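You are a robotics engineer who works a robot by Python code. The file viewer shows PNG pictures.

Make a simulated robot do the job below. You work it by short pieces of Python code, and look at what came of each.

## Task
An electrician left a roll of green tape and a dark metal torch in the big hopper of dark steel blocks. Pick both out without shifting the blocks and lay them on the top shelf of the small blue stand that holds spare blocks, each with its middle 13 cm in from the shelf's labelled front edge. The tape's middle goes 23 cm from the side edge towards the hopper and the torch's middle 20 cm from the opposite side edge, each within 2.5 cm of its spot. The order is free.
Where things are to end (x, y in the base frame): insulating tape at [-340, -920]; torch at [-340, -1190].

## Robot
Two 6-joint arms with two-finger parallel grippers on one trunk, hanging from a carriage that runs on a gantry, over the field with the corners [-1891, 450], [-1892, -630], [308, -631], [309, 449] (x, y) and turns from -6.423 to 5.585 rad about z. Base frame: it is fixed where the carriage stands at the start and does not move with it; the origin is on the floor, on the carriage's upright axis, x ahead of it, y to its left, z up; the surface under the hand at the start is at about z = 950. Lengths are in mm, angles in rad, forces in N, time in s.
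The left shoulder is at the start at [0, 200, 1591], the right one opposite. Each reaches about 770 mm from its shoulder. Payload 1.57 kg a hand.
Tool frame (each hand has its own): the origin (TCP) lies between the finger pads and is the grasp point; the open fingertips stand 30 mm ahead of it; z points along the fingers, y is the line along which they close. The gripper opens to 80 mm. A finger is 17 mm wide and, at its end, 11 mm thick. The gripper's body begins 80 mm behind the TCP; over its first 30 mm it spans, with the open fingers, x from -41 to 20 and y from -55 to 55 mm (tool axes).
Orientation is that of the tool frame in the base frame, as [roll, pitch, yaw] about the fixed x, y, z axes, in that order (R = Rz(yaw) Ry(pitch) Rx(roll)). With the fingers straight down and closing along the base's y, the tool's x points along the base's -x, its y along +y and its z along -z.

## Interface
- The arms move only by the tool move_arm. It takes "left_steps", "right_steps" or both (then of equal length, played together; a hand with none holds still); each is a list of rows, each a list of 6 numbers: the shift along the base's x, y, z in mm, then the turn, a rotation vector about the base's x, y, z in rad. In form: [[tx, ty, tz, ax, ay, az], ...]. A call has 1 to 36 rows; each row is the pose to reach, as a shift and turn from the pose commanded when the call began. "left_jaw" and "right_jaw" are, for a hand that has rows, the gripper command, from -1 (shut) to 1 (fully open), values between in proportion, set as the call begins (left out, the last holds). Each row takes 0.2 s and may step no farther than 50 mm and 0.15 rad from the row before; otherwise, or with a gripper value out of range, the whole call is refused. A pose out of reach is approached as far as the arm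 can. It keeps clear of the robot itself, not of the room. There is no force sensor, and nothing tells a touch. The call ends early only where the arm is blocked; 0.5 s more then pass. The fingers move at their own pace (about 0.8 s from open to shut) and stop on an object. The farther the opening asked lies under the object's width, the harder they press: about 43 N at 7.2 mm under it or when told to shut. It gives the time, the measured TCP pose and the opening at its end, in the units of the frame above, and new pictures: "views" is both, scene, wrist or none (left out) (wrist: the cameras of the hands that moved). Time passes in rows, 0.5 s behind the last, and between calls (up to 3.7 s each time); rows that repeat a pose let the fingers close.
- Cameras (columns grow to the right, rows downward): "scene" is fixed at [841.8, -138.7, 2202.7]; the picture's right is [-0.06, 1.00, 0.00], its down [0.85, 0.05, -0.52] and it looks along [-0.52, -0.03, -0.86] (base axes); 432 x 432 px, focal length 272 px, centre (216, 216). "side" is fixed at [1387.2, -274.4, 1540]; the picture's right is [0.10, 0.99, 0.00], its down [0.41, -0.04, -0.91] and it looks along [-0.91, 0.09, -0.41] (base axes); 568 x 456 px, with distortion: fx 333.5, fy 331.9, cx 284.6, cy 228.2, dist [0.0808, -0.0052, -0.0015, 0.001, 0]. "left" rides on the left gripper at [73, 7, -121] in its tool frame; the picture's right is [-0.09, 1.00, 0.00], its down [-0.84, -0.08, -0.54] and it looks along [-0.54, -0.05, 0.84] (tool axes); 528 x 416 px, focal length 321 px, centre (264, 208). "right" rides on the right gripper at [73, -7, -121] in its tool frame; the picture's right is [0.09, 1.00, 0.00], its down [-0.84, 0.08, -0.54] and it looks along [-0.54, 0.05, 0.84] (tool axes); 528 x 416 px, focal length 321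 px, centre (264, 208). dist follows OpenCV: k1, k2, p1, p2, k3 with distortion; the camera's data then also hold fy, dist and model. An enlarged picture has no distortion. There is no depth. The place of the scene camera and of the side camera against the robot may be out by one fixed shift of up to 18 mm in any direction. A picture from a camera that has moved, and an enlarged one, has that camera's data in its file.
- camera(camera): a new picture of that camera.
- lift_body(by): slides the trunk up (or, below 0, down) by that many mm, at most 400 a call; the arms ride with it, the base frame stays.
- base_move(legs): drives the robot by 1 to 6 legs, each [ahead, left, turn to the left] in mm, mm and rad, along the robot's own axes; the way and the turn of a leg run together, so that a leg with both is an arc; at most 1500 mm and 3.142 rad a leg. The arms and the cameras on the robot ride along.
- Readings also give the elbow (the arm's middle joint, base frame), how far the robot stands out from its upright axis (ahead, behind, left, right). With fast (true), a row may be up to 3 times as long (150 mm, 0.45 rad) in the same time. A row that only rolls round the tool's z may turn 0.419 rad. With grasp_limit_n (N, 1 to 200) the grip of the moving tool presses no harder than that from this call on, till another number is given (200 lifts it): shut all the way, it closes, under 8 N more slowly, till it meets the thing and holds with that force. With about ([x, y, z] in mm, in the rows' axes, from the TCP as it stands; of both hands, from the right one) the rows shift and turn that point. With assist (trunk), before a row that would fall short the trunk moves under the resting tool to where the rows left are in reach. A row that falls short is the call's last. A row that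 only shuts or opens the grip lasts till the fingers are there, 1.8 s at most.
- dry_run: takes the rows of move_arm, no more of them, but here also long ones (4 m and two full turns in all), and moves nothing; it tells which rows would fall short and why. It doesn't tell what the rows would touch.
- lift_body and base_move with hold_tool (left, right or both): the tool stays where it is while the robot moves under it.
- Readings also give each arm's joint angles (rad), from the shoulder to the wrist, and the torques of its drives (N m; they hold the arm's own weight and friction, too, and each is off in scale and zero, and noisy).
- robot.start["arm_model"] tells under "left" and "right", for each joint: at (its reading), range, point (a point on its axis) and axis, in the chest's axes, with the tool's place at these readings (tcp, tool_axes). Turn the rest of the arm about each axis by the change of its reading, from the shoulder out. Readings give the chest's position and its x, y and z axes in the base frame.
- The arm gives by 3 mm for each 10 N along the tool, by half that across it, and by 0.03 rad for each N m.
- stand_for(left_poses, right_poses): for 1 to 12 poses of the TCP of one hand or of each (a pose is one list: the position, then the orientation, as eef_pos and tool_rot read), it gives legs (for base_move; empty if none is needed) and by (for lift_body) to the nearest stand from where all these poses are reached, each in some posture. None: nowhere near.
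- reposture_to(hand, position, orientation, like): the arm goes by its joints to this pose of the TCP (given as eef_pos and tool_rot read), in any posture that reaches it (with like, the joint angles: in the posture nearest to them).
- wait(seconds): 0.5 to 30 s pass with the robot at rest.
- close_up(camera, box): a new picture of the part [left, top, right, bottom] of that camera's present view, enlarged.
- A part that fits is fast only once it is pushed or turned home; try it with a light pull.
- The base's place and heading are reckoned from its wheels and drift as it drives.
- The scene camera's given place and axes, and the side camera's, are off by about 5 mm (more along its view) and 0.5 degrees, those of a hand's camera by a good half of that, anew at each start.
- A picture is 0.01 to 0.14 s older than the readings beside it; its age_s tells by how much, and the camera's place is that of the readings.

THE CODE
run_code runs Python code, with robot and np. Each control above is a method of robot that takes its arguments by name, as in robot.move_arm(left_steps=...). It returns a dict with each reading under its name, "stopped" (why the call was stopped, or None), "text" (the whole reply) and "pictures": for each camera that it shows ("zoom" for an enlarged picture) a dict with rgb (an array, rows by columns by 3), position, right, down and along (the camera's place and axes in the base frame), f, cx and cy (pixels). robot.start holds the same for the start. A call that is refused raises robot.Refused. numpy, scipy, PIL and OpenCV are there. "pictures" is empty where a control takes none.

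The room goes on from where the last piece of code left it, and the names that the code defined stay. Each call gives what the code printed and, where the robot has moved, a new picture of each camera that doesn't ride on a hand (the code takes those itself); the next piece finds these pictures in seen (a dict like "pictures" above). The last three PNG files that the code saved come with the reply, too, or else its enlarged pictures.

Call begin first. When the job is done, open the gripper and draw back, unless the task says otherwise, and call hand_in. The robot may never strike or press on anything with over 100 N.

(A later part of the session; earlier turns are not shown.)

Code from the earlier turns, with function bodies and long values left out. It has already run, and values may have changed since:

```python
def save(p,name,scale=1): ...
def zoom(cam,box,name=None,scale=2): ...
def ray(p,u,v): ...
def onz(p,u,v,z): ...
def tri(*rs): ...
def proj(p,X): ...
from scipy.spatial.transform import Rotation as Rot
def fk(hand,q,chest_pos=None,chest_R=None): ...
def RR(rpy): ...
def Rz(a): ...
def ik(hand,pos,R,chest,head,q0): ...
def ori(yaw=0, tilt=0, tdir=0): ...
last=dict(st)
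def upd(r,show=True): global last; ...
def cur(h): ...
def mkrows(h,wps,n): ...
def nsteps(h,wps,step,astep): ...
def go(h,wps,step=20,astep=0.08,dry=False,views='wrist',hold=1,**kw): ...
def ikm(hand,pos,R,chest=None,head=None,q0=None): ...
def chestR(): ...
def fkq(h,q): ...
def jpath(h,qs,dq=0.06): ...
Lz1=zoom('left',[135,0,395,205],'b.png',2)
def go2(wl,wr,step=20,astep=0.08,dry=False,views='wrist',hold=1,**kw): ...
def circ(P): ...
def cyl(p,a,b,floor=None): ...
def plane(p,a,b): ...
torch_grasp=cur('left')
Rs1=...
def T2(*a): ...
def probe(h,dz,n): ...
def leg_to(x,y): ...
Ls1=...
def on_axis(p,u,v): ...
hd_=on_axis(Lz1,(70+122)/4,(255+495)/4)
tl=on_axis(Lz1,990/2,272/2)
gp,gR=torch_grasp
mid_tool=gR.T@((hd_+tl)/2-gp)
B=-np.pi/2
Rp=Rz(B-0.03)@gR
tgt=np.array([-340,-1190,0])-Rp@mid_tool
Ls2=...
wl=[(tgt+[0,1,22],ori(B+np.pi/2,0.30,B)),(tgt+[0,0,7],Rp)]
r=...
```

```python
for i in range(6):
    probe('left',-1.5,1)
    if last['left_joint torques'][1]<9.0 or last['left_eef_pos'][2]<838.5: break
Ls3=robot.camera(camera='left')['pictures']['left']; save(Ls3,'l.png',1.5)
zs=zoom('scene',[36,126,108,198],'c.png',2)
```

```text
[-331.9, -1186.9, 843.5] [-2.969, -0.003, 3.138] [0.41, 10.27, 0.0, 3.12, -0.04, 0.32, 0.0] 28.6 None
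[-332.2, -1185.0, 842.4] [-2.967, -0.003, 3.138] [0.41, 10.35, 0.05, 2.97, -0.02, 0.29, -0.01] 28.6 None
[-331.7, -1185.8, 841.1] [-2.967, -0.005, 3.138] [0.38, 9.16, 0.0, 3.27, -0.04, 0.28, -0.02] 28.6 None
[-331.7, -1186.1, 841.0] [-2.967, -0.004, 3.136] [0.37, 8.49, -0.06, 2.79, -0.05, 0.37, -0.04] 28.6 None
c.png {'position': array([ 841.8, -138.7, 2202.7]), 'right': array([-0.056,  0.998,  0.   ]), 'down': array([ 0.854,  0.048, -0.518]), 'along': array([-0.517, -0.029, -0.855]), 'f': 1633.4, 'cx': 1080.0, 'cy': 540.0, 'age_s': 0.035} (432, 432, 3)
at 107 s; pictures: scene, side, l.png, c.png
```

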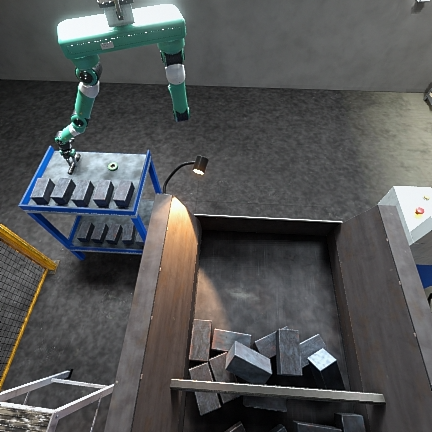

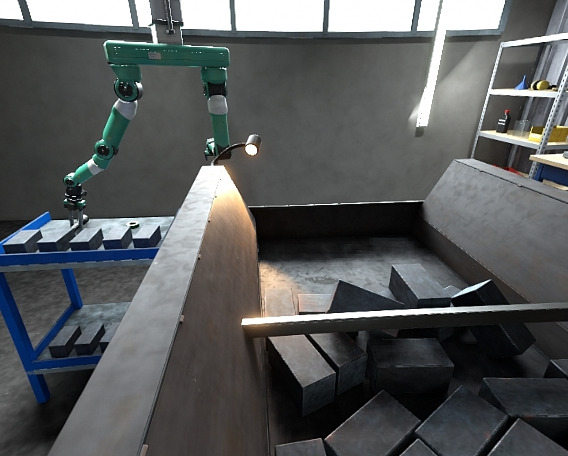

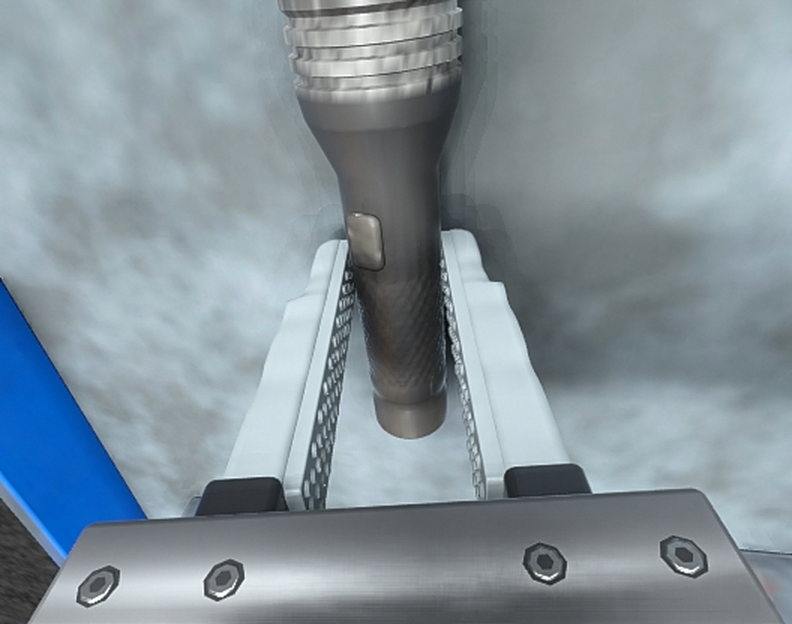

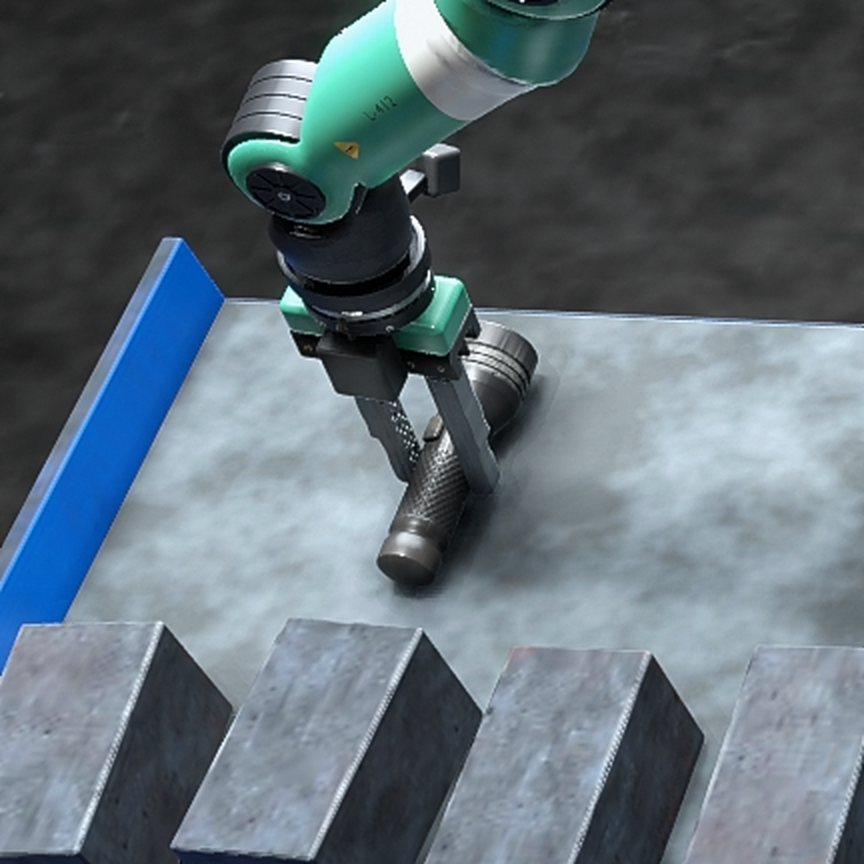

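```python
r=upd(robot.move_arm(left_steps=[[0,0,1.2,0,0,0]]*2,views='none'),False)
r=upd(robot.move_arm(left_steps=[[0]*6]*6,left_jaw=-0.12,views='wrist')); save(r['pictures']['left'],'l.png',1.2)
r=upd(robot.move_arm(left_steps=[[0,0,1,0,0,0]]*6,left_jaw=0.25,views='wrist')); save(r['pictures']['left'],'l2.png',1.2)
upd(robot.wait(seconds=2),False)
save(robot.camera(camera='left')['pictures']['left'],'l3.png',1.2)
```

```text
t 108.8 stopped None
left [-332.1, -1185.0, 840.4] [-2.966, -0.002, 3.138] w 35.5 q [1.208, 0.412, 0.0, 0.606, 0.014, -0.843, 1.525] elb [-334.9, -963.1, 1212.8]
right [-859.2, -523.5, 1057.0] [3.132, 1.0, 0.121] w 79.8 q [0.093, -0.288, 0.0, 1.998, -0.22, -0.728, 0.265] elb [-443.5, -429.3, 1176.1]
base [-416.4, -629.1, -2.747] chest [-419.2, -628.9, 1477.5] [-478.0, 158.0]
t 110.1 stopped None
left [-332.6, -1186.2, 841.8] [-2.966, -0.002, 3.138] w 49.4 q [1.208, 0.407, 0.0, 0.621, 0.014, -0.853, 1.525] elb [-338.5, -964.9, 1211.2]
right [-859.2, -523.5, 1057.0] [3.132, 1.0, 0.121] w 79.8 q [0.093, -0.288, 0.0, 1.998, -0.22, -0.728, 0.265] elb [-443.5, -429.3, 1176.1]
base [-416.4, -629.1, -2.747] chest [-419.2, -628.9, 1477.5] [-478.0, 158.0]
at 112 s; pictures: scene, side, l.png, l2.png, l3.png
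```

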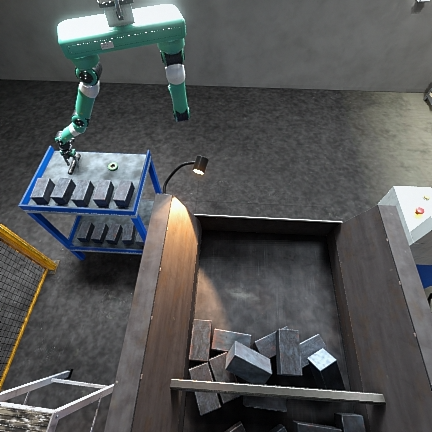

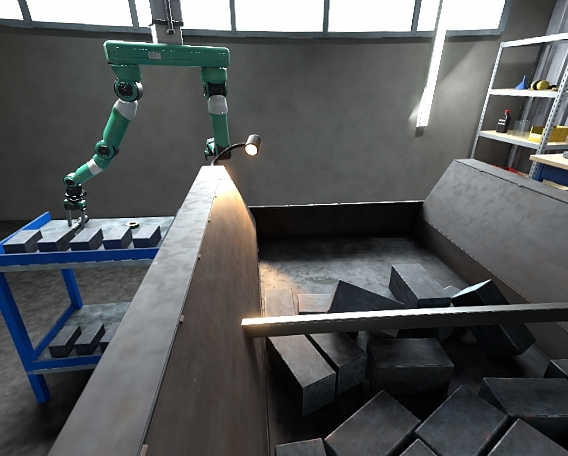

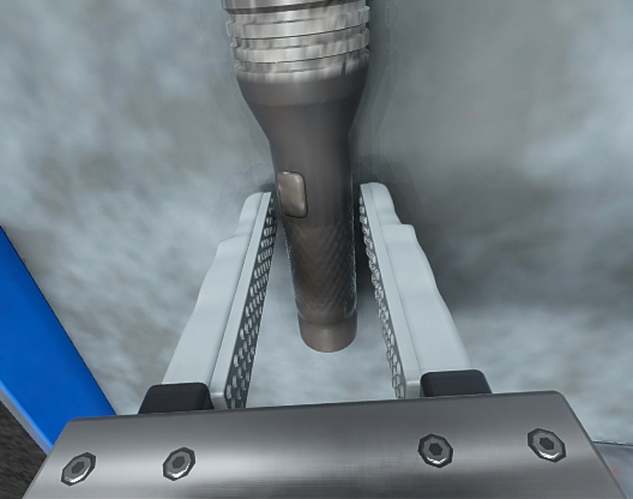

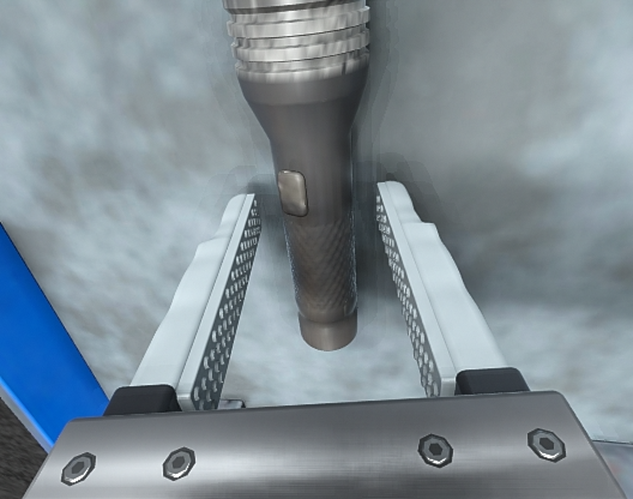

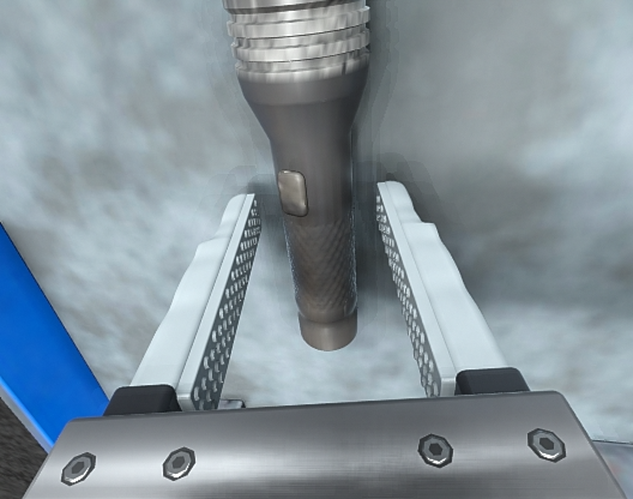

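```python
upd(robot.lift_body(by=145))
r=upd(robot.move_arm(left_steps=[[0]*6]*3,left_jaw=1,views='none'),False)
upd(robot.base_move(legs=[leg_to(-570,-626)]))
Lf=robot.camera(camera='left')['pictures']['left']; save(Lf,'l.png',2)
zs=zoom('scene',[20,110,160,250],'c.png',2)
```

```text
t 114.5 stopped None
left [-332.2, -1184.5, 987.3] [-2.966, -0.002, 3.138] w 49.4 q [1.208, 0.41, 0.0, 0.609, 0.014, -0.845, 1.525] elb [-337.7, -962.7, 1359.0]
right [-860.4, -523.8, 1201.3] [3.134, 1.0, 0.123] w 79.8 q [0.093, -0.288, 0.0, 1.991, -0.222, -0.723, 0.267] elb [-447.0, -427.5, 1323.7]
base [-416.4, -629.1, -2.747] chest [-419.2, -626.7, 1623.6] [-623.0, 13.0]
t 117.2 stopped None
left [-485.8, -1182.4, 987.1] [-2.966, -0.002, 3.138] w 79.5 q [1.208, 0.41, 0.0, 0.609, 0.014, -0.843, 1.525] elb [-492.4, -961.9, 1360.8]
right [-1014.0, -520.8, 1200.3] [3.132, 1.0, 0.121] w 79.8 q [0.093, -0.288, 0.0, 1.993, -0.222, -0.724, 0.267] elb [-596.3, -425.4, 1321.6]
base [-573.0, -623.1, -2.741] chest [-573.3, -624.7, 1623.2] [-623.0, 13.0]
c.png {'position': array([ 841.8, -138.7, 2202.7]), 'right': array([-0.056,  0.998,  0.   ]), 'down': array([ 0.854,  0.048, -0.518]), 'along': array([-0.517, -0.029, -0.855]), 'f': 840.0, 'cx': 604.8, 'cy': 327.1, 'age_s': 0.024} (432, 432, 3)
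at 117 s; pictures: scene, side, l.png, c.png
```

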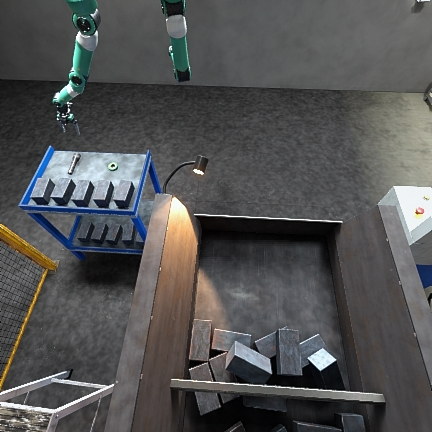

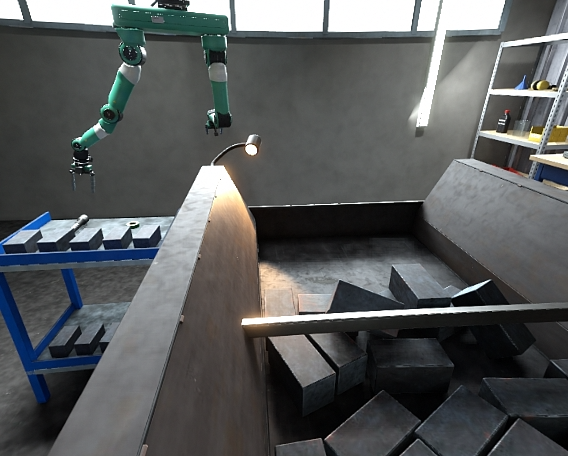

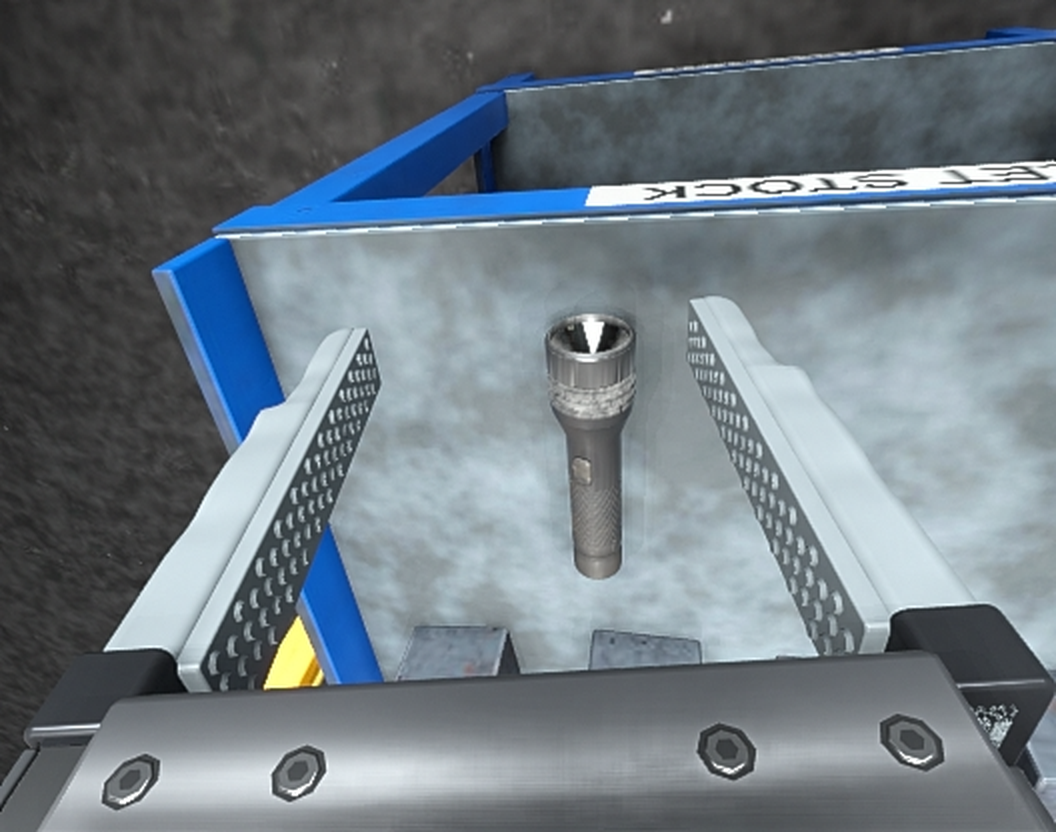

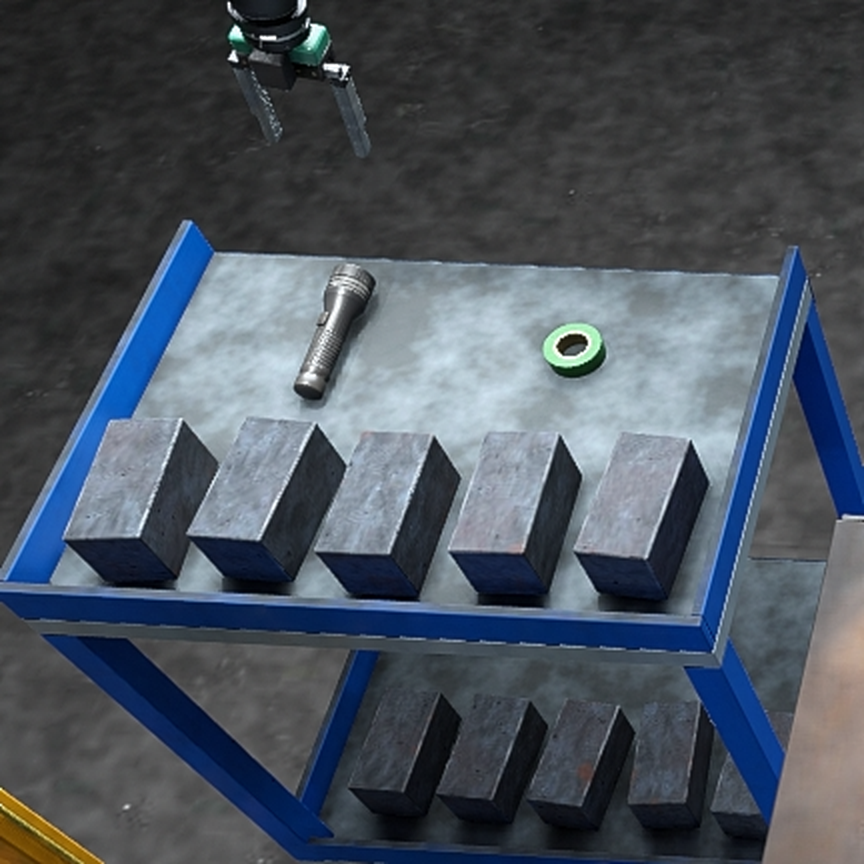

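```python
a=onz(Lf,590/2,338/2,823); b=onz(Lf,599/2,564/2,816); m=(a+b)/2
c=onz(Lf,214/2,237/2,801); e=onz(Lf,1050/2,201/2,801); ci=onz(Lf,230/2,239/2,801)
u=(e-c)/np.linalg.norm(e-c); n=np.array([u[1],-u[0],0])
print('torch',a,b,m,'corner',c,ci,'edge',e,'in from front',(m-c)@n,'from side',(m-c)@u)
upd(robot.base_move(legs=[leg_to(-570,-310)]))
Lg=robot.camera(camera='left')['pictures']['left']; save(Lg,'l.png',2)
```

```text
torch [ -420.355 -1188.318   823.   ] [ -260.328 -1190.183   816.   ] [ -340.342 -1189.25    819.5  ] corner [ -470.631 -1388.613   801.   ] [ -469.204 -1379.569   801.   ] edge [-470.386 -998.762  801.   ] in from front 130.1639025394384 from side 199.444453244449
t 119.4 stopped None
left [-477.5, -875.9, 985.8] [-2.965, -0.005, 3.141] w 79.5 q [1.208, 0.41, 0.0, 0.609, 0.014, -0.843, 1.525] elb [-484.4, -659.3, 1359.2]
right [-1007.0, -215.3, 1201.0] [3.132, 1.0, 0.125] w 79.8 q [0.093, -0.288, 0.0, 1.993, -0.222, -0.724, 0.267] elb [-593.1, -121.3, 1327.1]
base [-564.0, -321.2, -2.741] chest [-566.8, -317.8, 1624.5] [-623.0, 13.0]
at 119 s; pictures: scene, side, l.png
```

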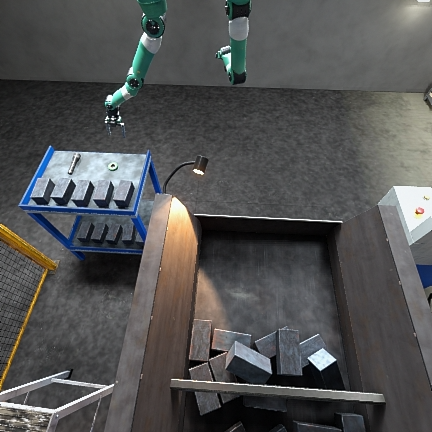

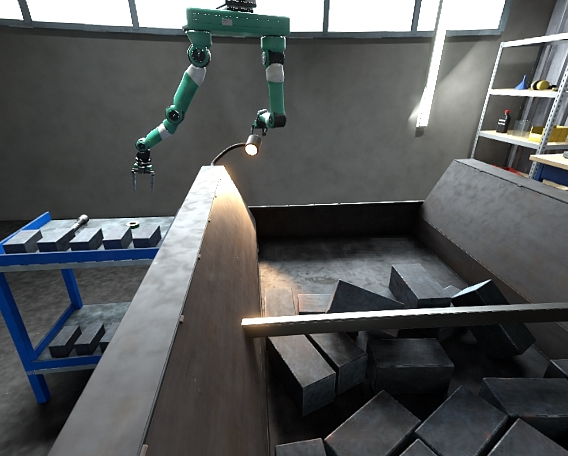

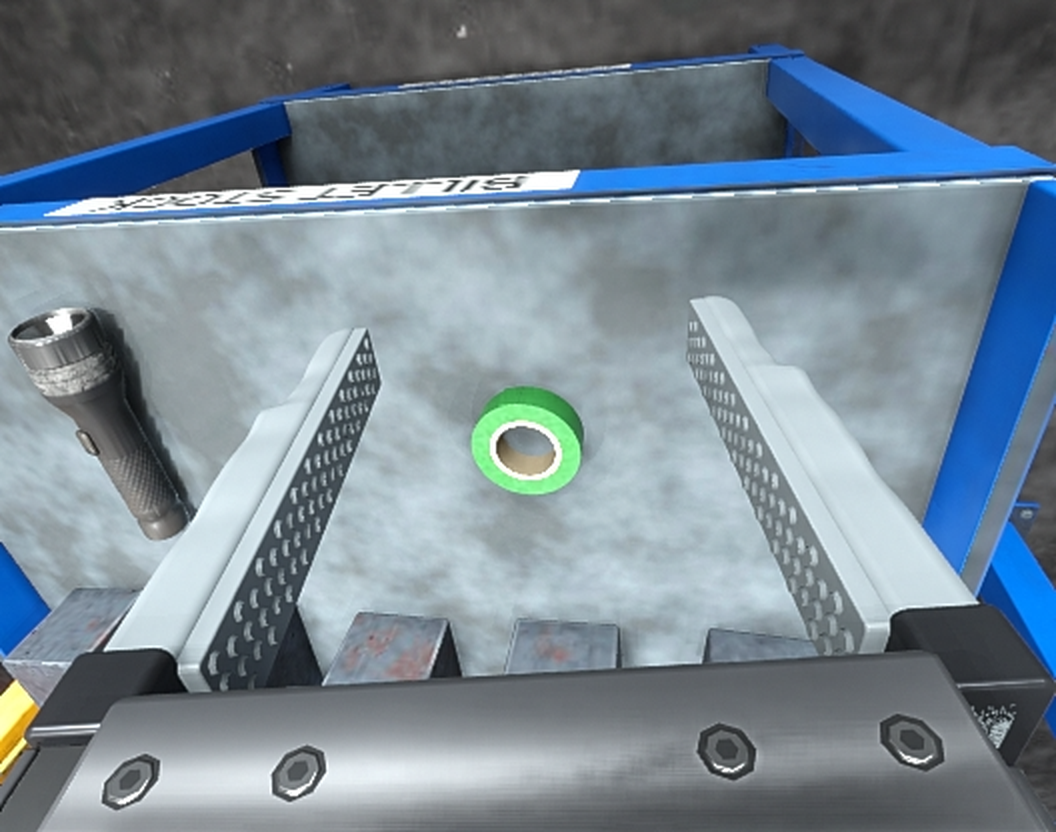

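```python
m=onz(Lg,525/2,450/2,821); c=onz(Lg,1054/2,178/2,801); e=onz(Lg,0,231/2,801)
u=(e-c)/np.linalg.norm(e-c); n=np.array([-u[1],u[0],0])
print('tape',m,'corner',c,'in from front',(m-c)@n,'from side',(m-c)@u)
zprev=zs
upd(robot.base_move(legs=[leg_to(-900,-310)]))
upd(robot.wait(seconds=5),False)
zs=zoom('scene',[20,110,160,250],'a.png',2)
hz2=zoom('scene',[180,200,360,380],'b.png',2)
```

```text
tape [-340.833 -921.     821.   ] corner [-470.64  -692.847  801.   ] in from front 129.1816581710837 from side 228.50758250987695
t 121.7 stopped None
left [-810.3, -866.0, 985.8] [-2.965, -0.005, 3.14] w 79.5 q [1.208, 0.41, 0.0, 0.609, 0.014, -0.845, 1.525] elb [-817.0, -643.0, 1358.6]
right [-1339.1, -205.5, 1201.0] [3.132, 1.0, 0.125] w 79.8 q [0.093, -0.288, 0.0, 1.993, -0.222, -0.724, 0.267] elb [-926.8, -107.9, 1323.6]
base [-899.9, -307.1, -2.736] chest [-899.3, -309.6, 1622.9] [-623.0, 13.0]
a.png {'position': array([ 841.8, -138.7, 2202.7]), 'right': array([-0.056,  0.998,  0.   ]), 'down': array([ 0.854,  0.048, -0.518]), 'along': array([-0.517, -0.029, -0.855]), 'f': 840.0, 'cx': 604.8, 'cy': 327.1, 'age_s': 0.032} (432, 432, 3)
b.png {'position': array([ 841.8, -138.7, 2202.7]), 'right': array([-0.056,  0.998,  0.   ]), 'down': array([ 0.854,  0.048, -0.518]), 'along': array([-0.517, -0.029, -0.855]), 'f': 653.4, 'cx': 86.4, 'cy': 38.4, 'age_s': 0.032} (432, 432, 3)
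at 127 s; pictures: scene, side, a.png, b.png
```

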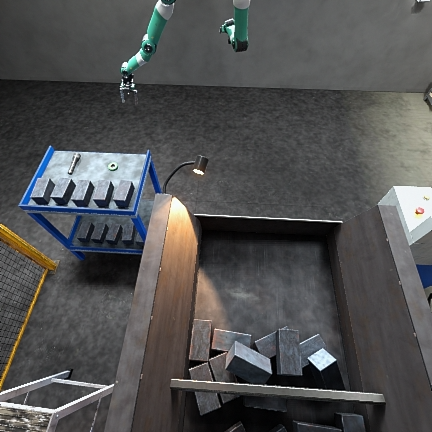

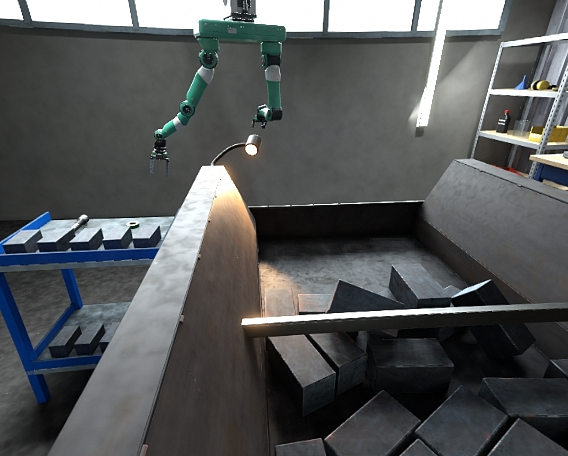

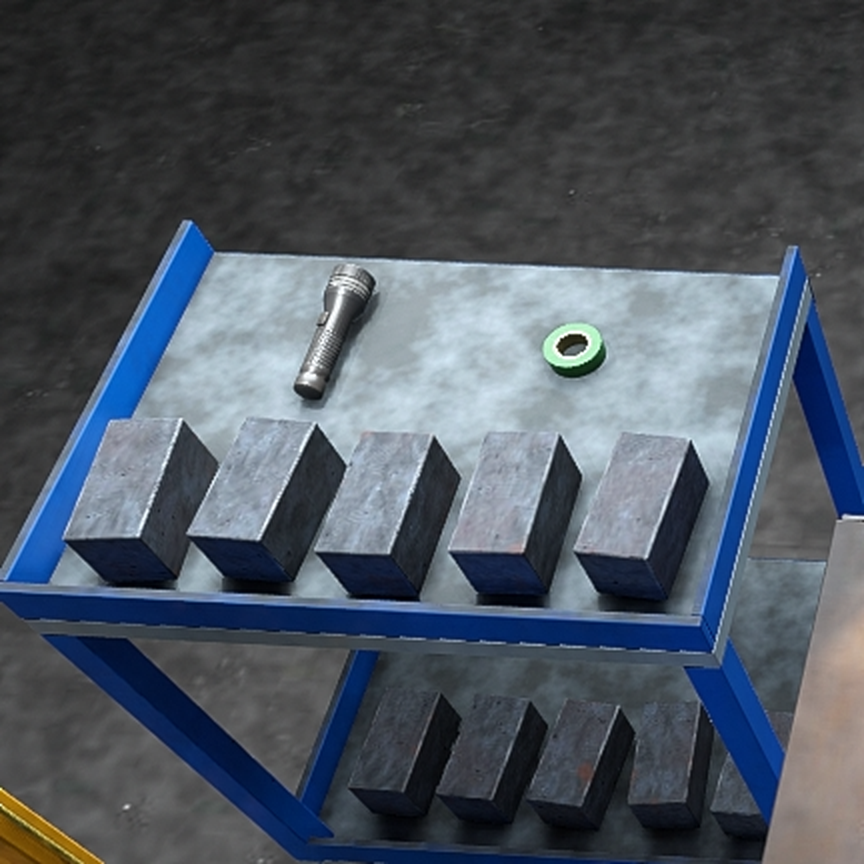

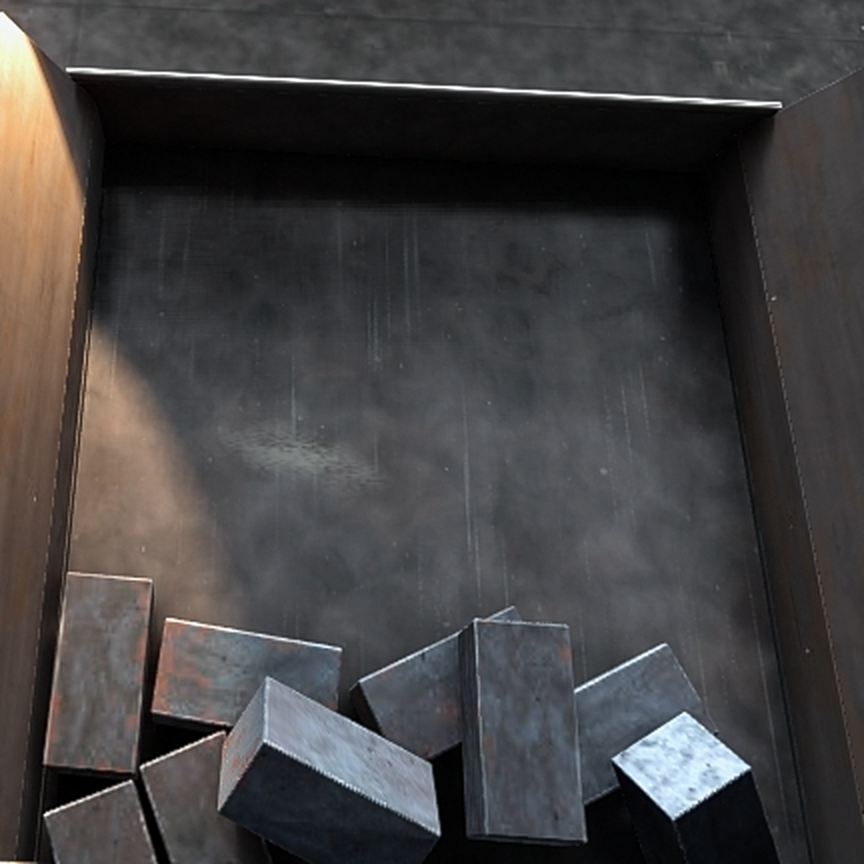

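Request:
hand_in()

```text
Handed in.
```

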